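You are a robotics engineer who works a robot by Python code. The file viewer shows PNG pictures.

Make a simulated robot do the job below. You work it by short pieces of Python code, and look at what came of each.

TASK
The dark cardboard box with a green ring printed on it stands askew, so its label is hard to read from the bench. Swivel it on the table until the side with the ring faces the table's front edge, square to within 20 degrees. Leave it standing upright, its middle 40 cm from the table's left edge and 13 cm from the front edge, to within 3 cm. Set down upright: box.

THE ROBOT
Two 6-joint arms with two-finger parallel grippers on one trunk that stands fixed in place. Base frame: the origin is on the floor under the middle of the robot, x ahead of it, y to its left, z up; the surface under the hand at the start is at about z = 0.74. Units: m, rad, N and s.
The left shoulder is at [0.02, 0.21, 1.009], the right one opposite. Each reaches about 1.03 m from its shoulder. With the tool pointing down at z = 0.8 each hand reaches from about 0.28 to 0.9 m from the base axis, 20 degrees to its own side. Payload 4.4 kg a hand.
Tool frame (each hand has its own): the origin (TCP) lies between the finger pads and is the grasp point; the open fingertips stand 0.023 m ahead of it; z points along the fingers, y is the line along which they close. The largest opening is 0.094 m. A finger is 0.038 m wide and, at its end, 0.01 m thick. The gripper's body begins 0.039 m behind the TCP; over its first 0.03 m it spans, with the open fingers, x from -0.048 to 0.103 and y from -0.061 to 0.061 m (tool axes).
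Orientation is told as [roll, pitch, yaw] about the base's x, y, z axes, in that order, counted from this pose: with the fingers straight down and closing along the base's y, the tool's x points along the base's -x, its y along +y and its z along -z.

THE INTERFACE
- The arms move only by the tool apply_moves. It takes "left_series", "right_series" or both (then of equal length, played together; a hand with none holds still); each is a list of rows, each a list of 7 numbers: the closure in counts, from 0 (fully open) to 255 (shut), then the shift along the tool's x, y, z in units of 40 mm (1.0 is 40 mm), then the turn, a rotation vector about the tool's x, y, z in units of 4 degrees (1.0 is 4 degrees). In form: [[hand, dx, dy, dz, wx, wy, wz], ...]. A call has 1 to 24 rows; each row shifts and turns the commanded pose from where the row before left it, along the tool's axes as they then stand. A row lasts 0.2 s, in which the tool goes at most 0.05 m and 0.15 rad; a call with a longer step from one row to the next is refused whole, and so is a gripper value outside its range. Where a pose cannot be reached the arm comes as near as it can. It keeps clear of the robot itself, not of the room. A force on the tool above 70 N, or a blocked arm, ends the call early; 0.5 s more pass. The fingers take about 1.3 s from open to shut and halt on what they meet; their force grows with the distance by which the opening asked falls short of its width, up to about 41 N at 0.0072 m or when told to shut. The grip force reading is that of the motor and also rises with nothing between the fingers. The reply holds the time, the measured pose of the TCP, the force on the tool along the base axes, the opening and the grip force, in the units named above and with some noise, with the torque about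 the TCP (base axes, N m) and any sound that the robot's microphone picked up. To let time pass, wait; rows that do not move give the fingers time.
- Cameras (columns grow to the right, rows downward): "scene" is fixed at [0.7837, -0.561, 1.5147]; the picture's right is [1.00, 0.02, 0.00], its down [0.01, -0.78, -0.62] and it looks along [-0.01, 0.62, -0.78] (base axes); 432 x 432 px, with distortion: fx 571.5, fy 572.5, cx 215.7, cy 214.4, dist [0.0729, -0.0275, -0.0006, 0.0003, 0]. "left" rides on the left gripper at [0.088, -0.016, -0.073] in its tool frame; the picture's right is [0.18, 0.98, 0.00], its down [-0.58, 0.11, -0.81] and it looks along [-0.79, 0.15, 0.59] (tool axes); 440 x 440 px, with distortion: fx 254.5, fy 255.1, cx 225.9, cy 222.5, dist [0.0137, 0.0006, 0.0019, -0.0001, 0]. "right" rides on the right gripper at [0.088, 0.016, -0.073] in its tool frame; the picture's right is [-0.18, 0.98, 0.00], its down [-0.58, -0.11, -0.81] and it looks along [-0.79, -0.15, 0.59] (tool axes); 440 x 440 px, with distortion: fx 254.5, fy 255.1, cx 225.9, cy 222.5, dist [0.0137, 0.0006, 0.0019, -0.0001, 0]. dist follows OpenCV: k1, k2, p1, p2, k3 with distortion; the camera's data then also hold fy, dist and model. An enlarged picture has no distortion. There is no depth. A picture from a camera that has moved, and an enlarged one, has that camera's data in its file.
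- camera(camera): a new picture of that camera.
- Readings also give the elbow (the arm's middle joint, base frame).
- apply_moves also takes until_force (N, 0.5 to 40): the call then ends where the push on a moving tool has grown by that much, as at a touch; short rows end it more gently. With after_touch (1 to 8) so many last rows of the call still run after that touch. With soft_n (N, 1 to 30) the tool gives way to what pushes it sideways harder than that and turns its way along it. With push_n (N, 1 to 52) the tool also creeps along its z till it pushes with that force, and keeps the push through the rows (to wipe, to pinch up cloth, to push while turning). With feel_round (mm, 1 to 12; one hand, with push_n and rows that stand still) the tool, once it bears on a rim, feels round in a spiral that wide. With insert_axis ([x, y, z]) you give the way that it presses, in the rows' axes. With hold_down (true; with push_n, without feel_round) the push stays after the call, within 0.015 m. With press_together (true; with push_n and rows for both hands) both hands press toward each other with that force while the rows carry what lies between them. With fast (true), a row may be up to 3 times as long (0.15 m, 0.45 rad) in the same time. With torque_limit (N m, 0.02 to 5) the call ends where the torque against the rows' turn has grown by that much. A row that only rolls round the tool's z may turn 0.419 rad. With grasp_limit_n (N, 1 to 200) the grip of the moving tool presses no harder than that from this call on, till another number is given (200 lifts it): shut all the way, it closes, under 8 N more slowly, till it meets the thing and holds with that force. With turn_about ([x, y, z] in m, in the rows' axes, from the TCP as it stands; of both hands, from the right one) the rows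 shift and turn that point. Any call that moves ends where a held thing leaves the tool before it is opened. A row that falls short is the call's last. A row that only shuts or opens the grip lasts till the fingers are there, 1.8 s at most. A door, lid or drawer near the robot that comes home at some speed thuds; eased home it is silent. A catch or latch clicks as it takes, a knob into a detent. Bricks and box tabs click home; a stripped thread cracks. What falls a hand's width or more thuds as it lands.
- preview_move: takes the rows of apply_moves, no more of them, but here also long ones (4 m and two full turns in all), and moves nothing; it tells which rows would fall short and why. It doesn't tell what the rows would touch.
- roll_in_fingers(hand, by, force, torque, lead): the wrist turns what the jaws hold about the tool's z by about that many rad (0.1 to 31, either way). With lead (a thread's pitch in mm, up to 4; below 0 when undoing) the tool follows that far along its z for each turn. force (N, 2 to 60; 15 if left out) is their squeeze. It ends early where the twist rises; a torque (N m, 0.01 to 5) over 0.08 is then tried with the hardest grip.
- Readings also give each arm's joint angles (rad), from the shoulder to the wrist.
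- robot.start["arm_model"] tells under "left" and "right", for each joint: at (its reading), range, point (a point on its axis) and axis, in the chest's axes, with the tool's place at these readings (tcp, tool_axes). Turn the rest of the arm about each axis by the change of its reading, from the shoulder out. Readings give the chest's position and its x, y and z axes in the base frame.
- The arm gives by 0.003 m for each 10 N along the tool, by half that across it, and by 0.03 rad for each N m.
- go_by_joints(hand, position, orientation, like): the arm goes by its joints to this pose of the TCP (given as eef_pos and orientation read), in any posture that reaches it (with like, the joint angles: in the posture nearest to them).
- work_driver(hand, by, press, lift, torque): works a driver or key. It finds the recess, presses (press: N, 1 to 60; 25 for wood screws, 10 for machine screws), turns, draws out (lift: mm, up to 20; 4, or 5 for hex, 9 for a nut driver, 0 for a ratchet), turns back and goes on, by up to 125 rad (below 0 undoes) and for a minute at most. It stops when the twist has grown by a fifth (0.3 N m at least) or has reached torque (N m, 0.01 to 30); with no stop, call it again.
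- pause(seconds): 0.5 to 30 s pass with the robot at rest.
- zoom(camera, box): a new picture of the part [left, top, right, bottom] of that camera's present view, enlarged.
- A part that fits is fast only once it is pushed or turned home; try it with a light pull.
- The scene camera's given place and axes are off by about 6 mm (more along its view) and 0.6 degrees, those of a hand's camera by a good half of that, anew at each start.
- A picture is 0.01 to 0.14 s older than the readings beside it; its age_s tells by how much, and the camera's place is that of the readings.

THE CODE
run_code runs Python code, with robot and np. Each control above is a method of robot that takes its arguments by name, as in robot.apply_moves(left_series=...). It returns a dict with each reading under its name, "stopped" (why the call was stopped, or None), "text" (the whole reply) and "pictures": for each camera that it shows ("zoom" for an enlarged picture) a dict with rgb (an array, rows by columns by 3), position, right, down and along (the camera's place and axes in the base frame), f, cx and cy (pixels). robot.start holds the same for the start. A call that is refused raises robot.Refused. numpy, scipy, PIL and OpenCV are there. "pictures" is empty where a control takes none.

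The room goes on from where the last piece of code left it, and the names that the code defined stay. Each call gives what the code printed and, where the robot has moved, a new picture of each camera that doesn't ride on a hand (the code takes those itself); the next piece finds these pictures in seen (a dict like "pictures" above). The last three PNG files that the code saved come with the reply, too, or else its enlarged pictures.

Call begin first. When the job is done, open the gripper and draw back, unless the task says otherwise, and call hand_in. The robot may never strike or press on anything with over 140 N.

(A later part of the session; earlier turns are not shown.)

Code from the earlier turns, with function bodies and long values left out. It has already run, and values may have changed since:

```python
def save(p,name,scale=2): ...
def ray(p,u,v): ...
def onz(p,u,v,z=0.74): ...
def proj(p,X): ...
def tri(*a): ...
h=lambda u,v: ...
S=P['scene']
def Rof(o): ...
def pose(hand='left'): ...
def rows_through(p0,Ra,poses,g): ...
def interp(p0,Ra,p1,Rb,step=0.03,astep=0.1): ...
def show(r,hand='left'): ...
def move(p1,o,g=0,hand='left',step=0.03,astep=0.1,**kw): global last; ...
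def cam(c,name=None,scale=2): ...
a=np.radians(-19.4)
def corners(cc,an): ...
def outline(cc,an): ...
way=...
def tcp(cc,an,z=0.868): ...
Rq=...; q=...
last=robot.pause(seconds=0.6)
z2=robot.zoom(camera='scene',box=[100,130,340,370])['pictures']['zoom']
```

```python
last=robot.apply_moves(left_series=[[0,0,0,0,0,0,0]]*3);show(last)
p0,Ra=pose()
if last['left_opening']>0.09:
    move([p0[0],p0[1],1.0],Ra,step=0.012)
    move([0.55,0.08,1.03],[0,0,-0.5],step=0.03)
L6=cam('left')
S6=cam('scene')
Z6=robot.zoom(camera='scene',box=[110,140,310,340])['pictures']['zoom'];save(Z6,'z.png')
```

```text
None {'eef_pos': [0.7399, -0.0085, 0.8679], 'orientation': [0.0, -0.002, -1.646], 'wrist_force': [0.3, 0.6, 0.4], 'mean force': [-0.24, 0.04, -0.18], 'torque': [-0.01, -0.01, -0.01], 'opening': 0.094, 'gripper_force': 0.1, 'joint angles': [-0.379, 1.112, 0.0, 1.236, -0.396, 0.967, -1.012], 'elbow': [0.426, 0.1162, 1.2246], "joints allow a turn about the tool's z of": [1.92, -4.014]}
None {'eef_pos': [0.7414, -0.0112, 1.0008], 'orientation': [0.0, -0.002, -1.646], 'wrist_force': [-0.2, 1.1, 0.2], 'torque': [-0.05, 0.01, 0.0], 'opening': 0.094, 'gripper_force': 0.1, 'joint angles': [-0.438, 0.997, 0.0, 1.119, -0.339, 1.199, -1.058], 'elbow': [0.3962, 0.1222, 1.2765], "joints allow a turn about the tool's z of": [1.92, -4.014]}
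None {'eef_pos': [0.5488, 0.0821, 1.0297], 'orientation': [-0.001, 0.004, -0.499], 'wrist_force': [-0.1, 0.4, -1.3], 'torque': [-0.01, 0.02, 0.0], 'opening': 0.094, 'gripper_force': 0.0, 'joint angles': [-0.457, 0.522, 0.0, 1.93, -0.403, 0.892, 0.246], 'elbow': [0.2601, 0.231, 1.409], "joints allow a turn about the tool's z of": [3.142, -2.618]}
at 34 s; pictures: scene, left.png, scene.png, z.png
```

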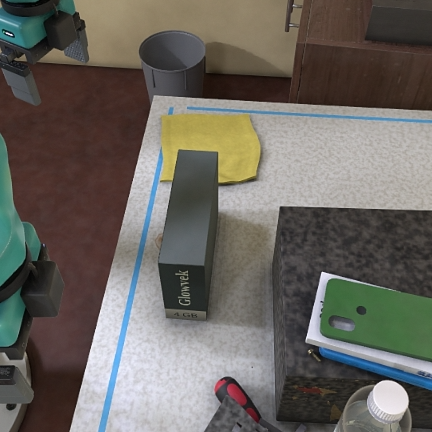

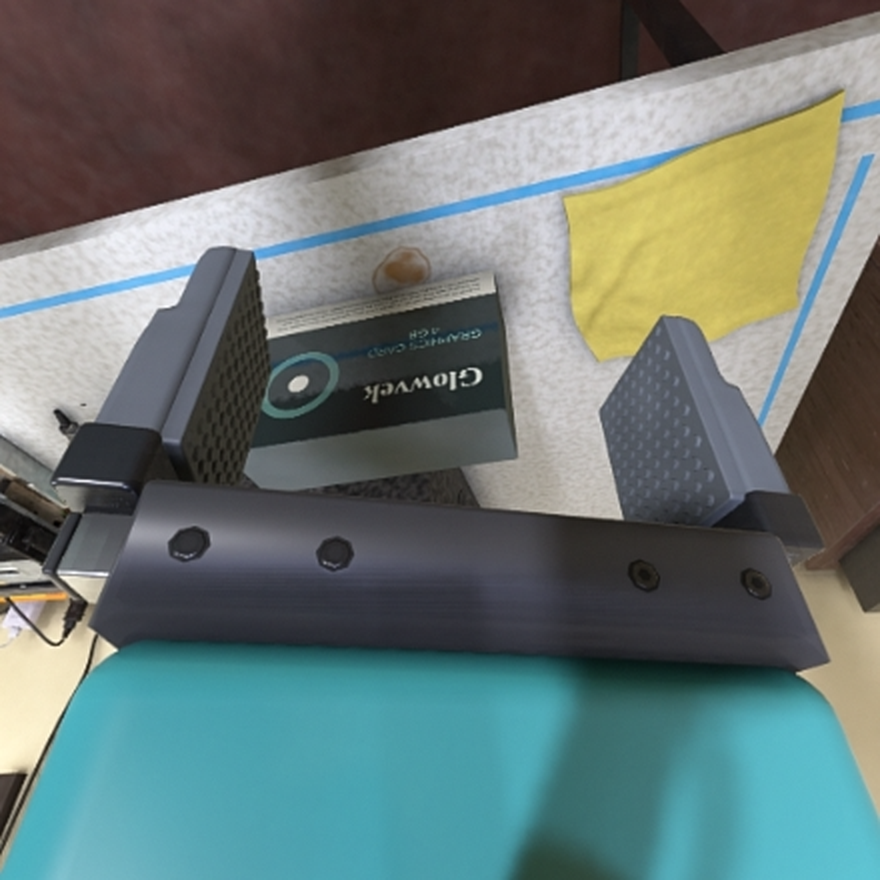

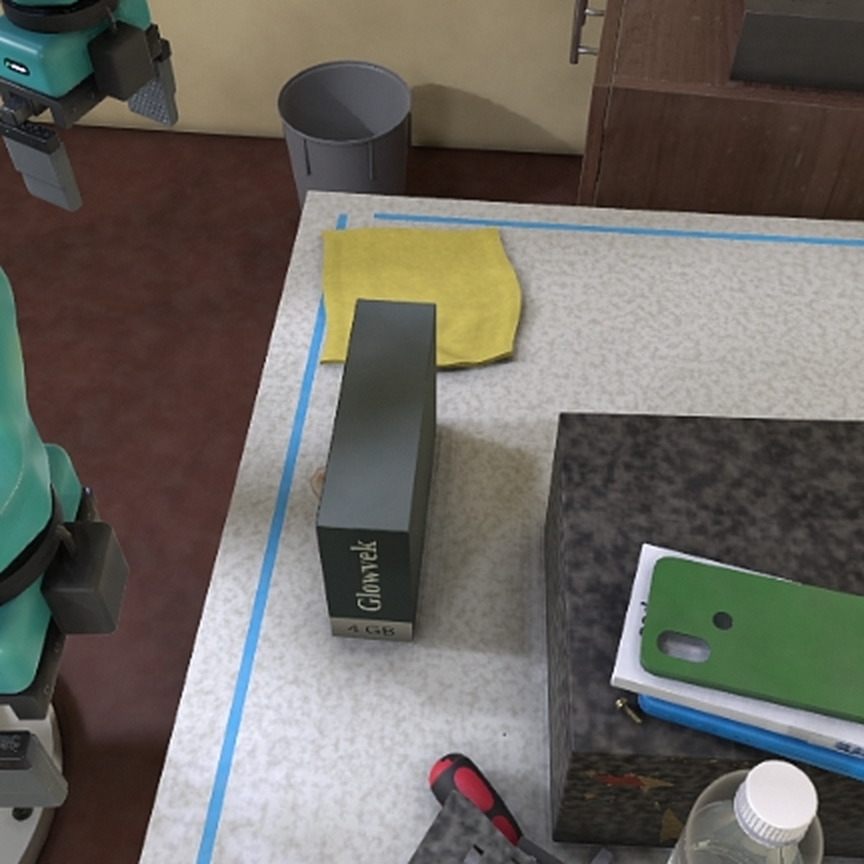

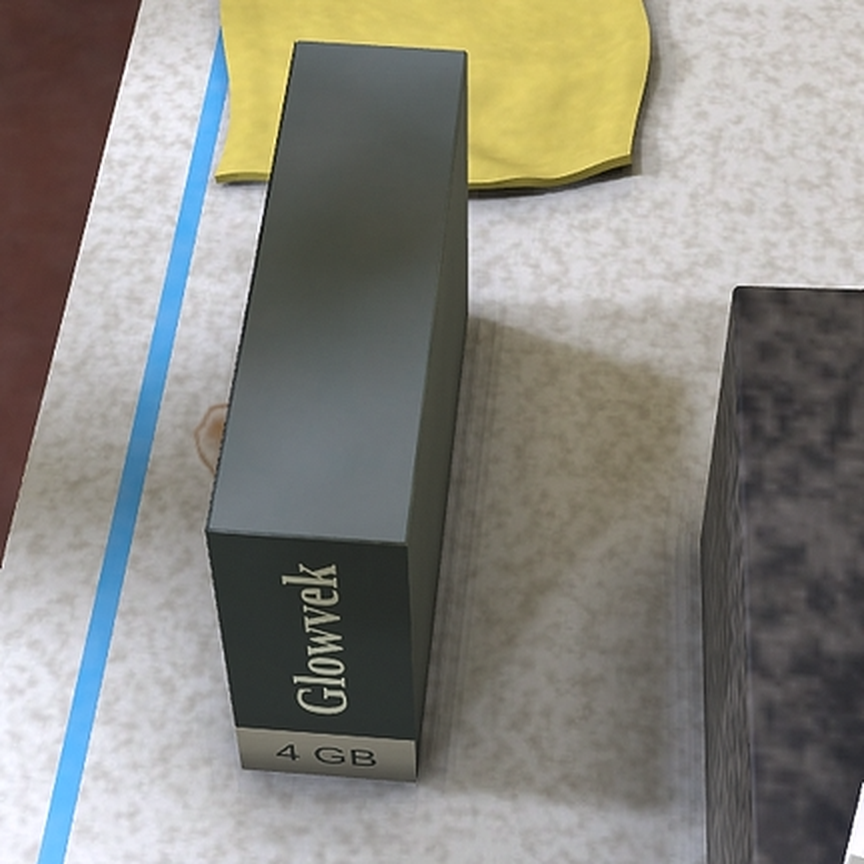

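```python
k=np.array([onz(Z6,*h(*uv),z=0.889)[:2] for uv in [(295,41),(467,51),(407,543),(206,530)]])
m=k.mean(0);print(k,m)
C=onz(S,*h(307,191))[:2];F=onz(S,*h(140,862))[:2];E=onz(S,*h(862,219))[:2]
def dl(p,a_,b_):
    d=(b_-a_)/np.linalg.norm(b_-a_);v=p-a_;return abs(d[0]*v[1]-d[1]*v[0])
ang=lambda v:np.degrees(np.arctan2(v[1],v[0]))
print('from front',dl(m,C,F),'from left',dl(m,C,E),'angle',ang(k[3]-k[0])-ang(F-C))
print('bottom',onz(Z6,*h(242,768)),onz(Z6,*h(416,781)))
f1=onz(L6,*h(2,260))[:2];f2=onz(L6,*h(870,37))[:2];b=onz(L6,*h(494,272))[:2]
print('hand cam: front face to edge + half depth',dl(b,f1,f2)+0.031,b)
```

```text
[[ 0.7164  0.066 ]
 [ 0.7777  0.0619]
 [ 0.7622 -0.1468]
 [ 0.7012 -0.1431]] [ 0.7394 -0.0405]
from front 0.13088304692894548 from left 0.4038396185617478 angle 0.2610869292278579
bottom [ 0.702  -0.1432  0.74  ] [ 0.7631 -0.1474  0.74  ]
hand cam: front face to edge + half depth 0.13248802394115122 [0.7154 0.0628]
at 34 s; pictures: none, as the robot has not moved
```

Request:
hand_in()

```text
Handed in.
```

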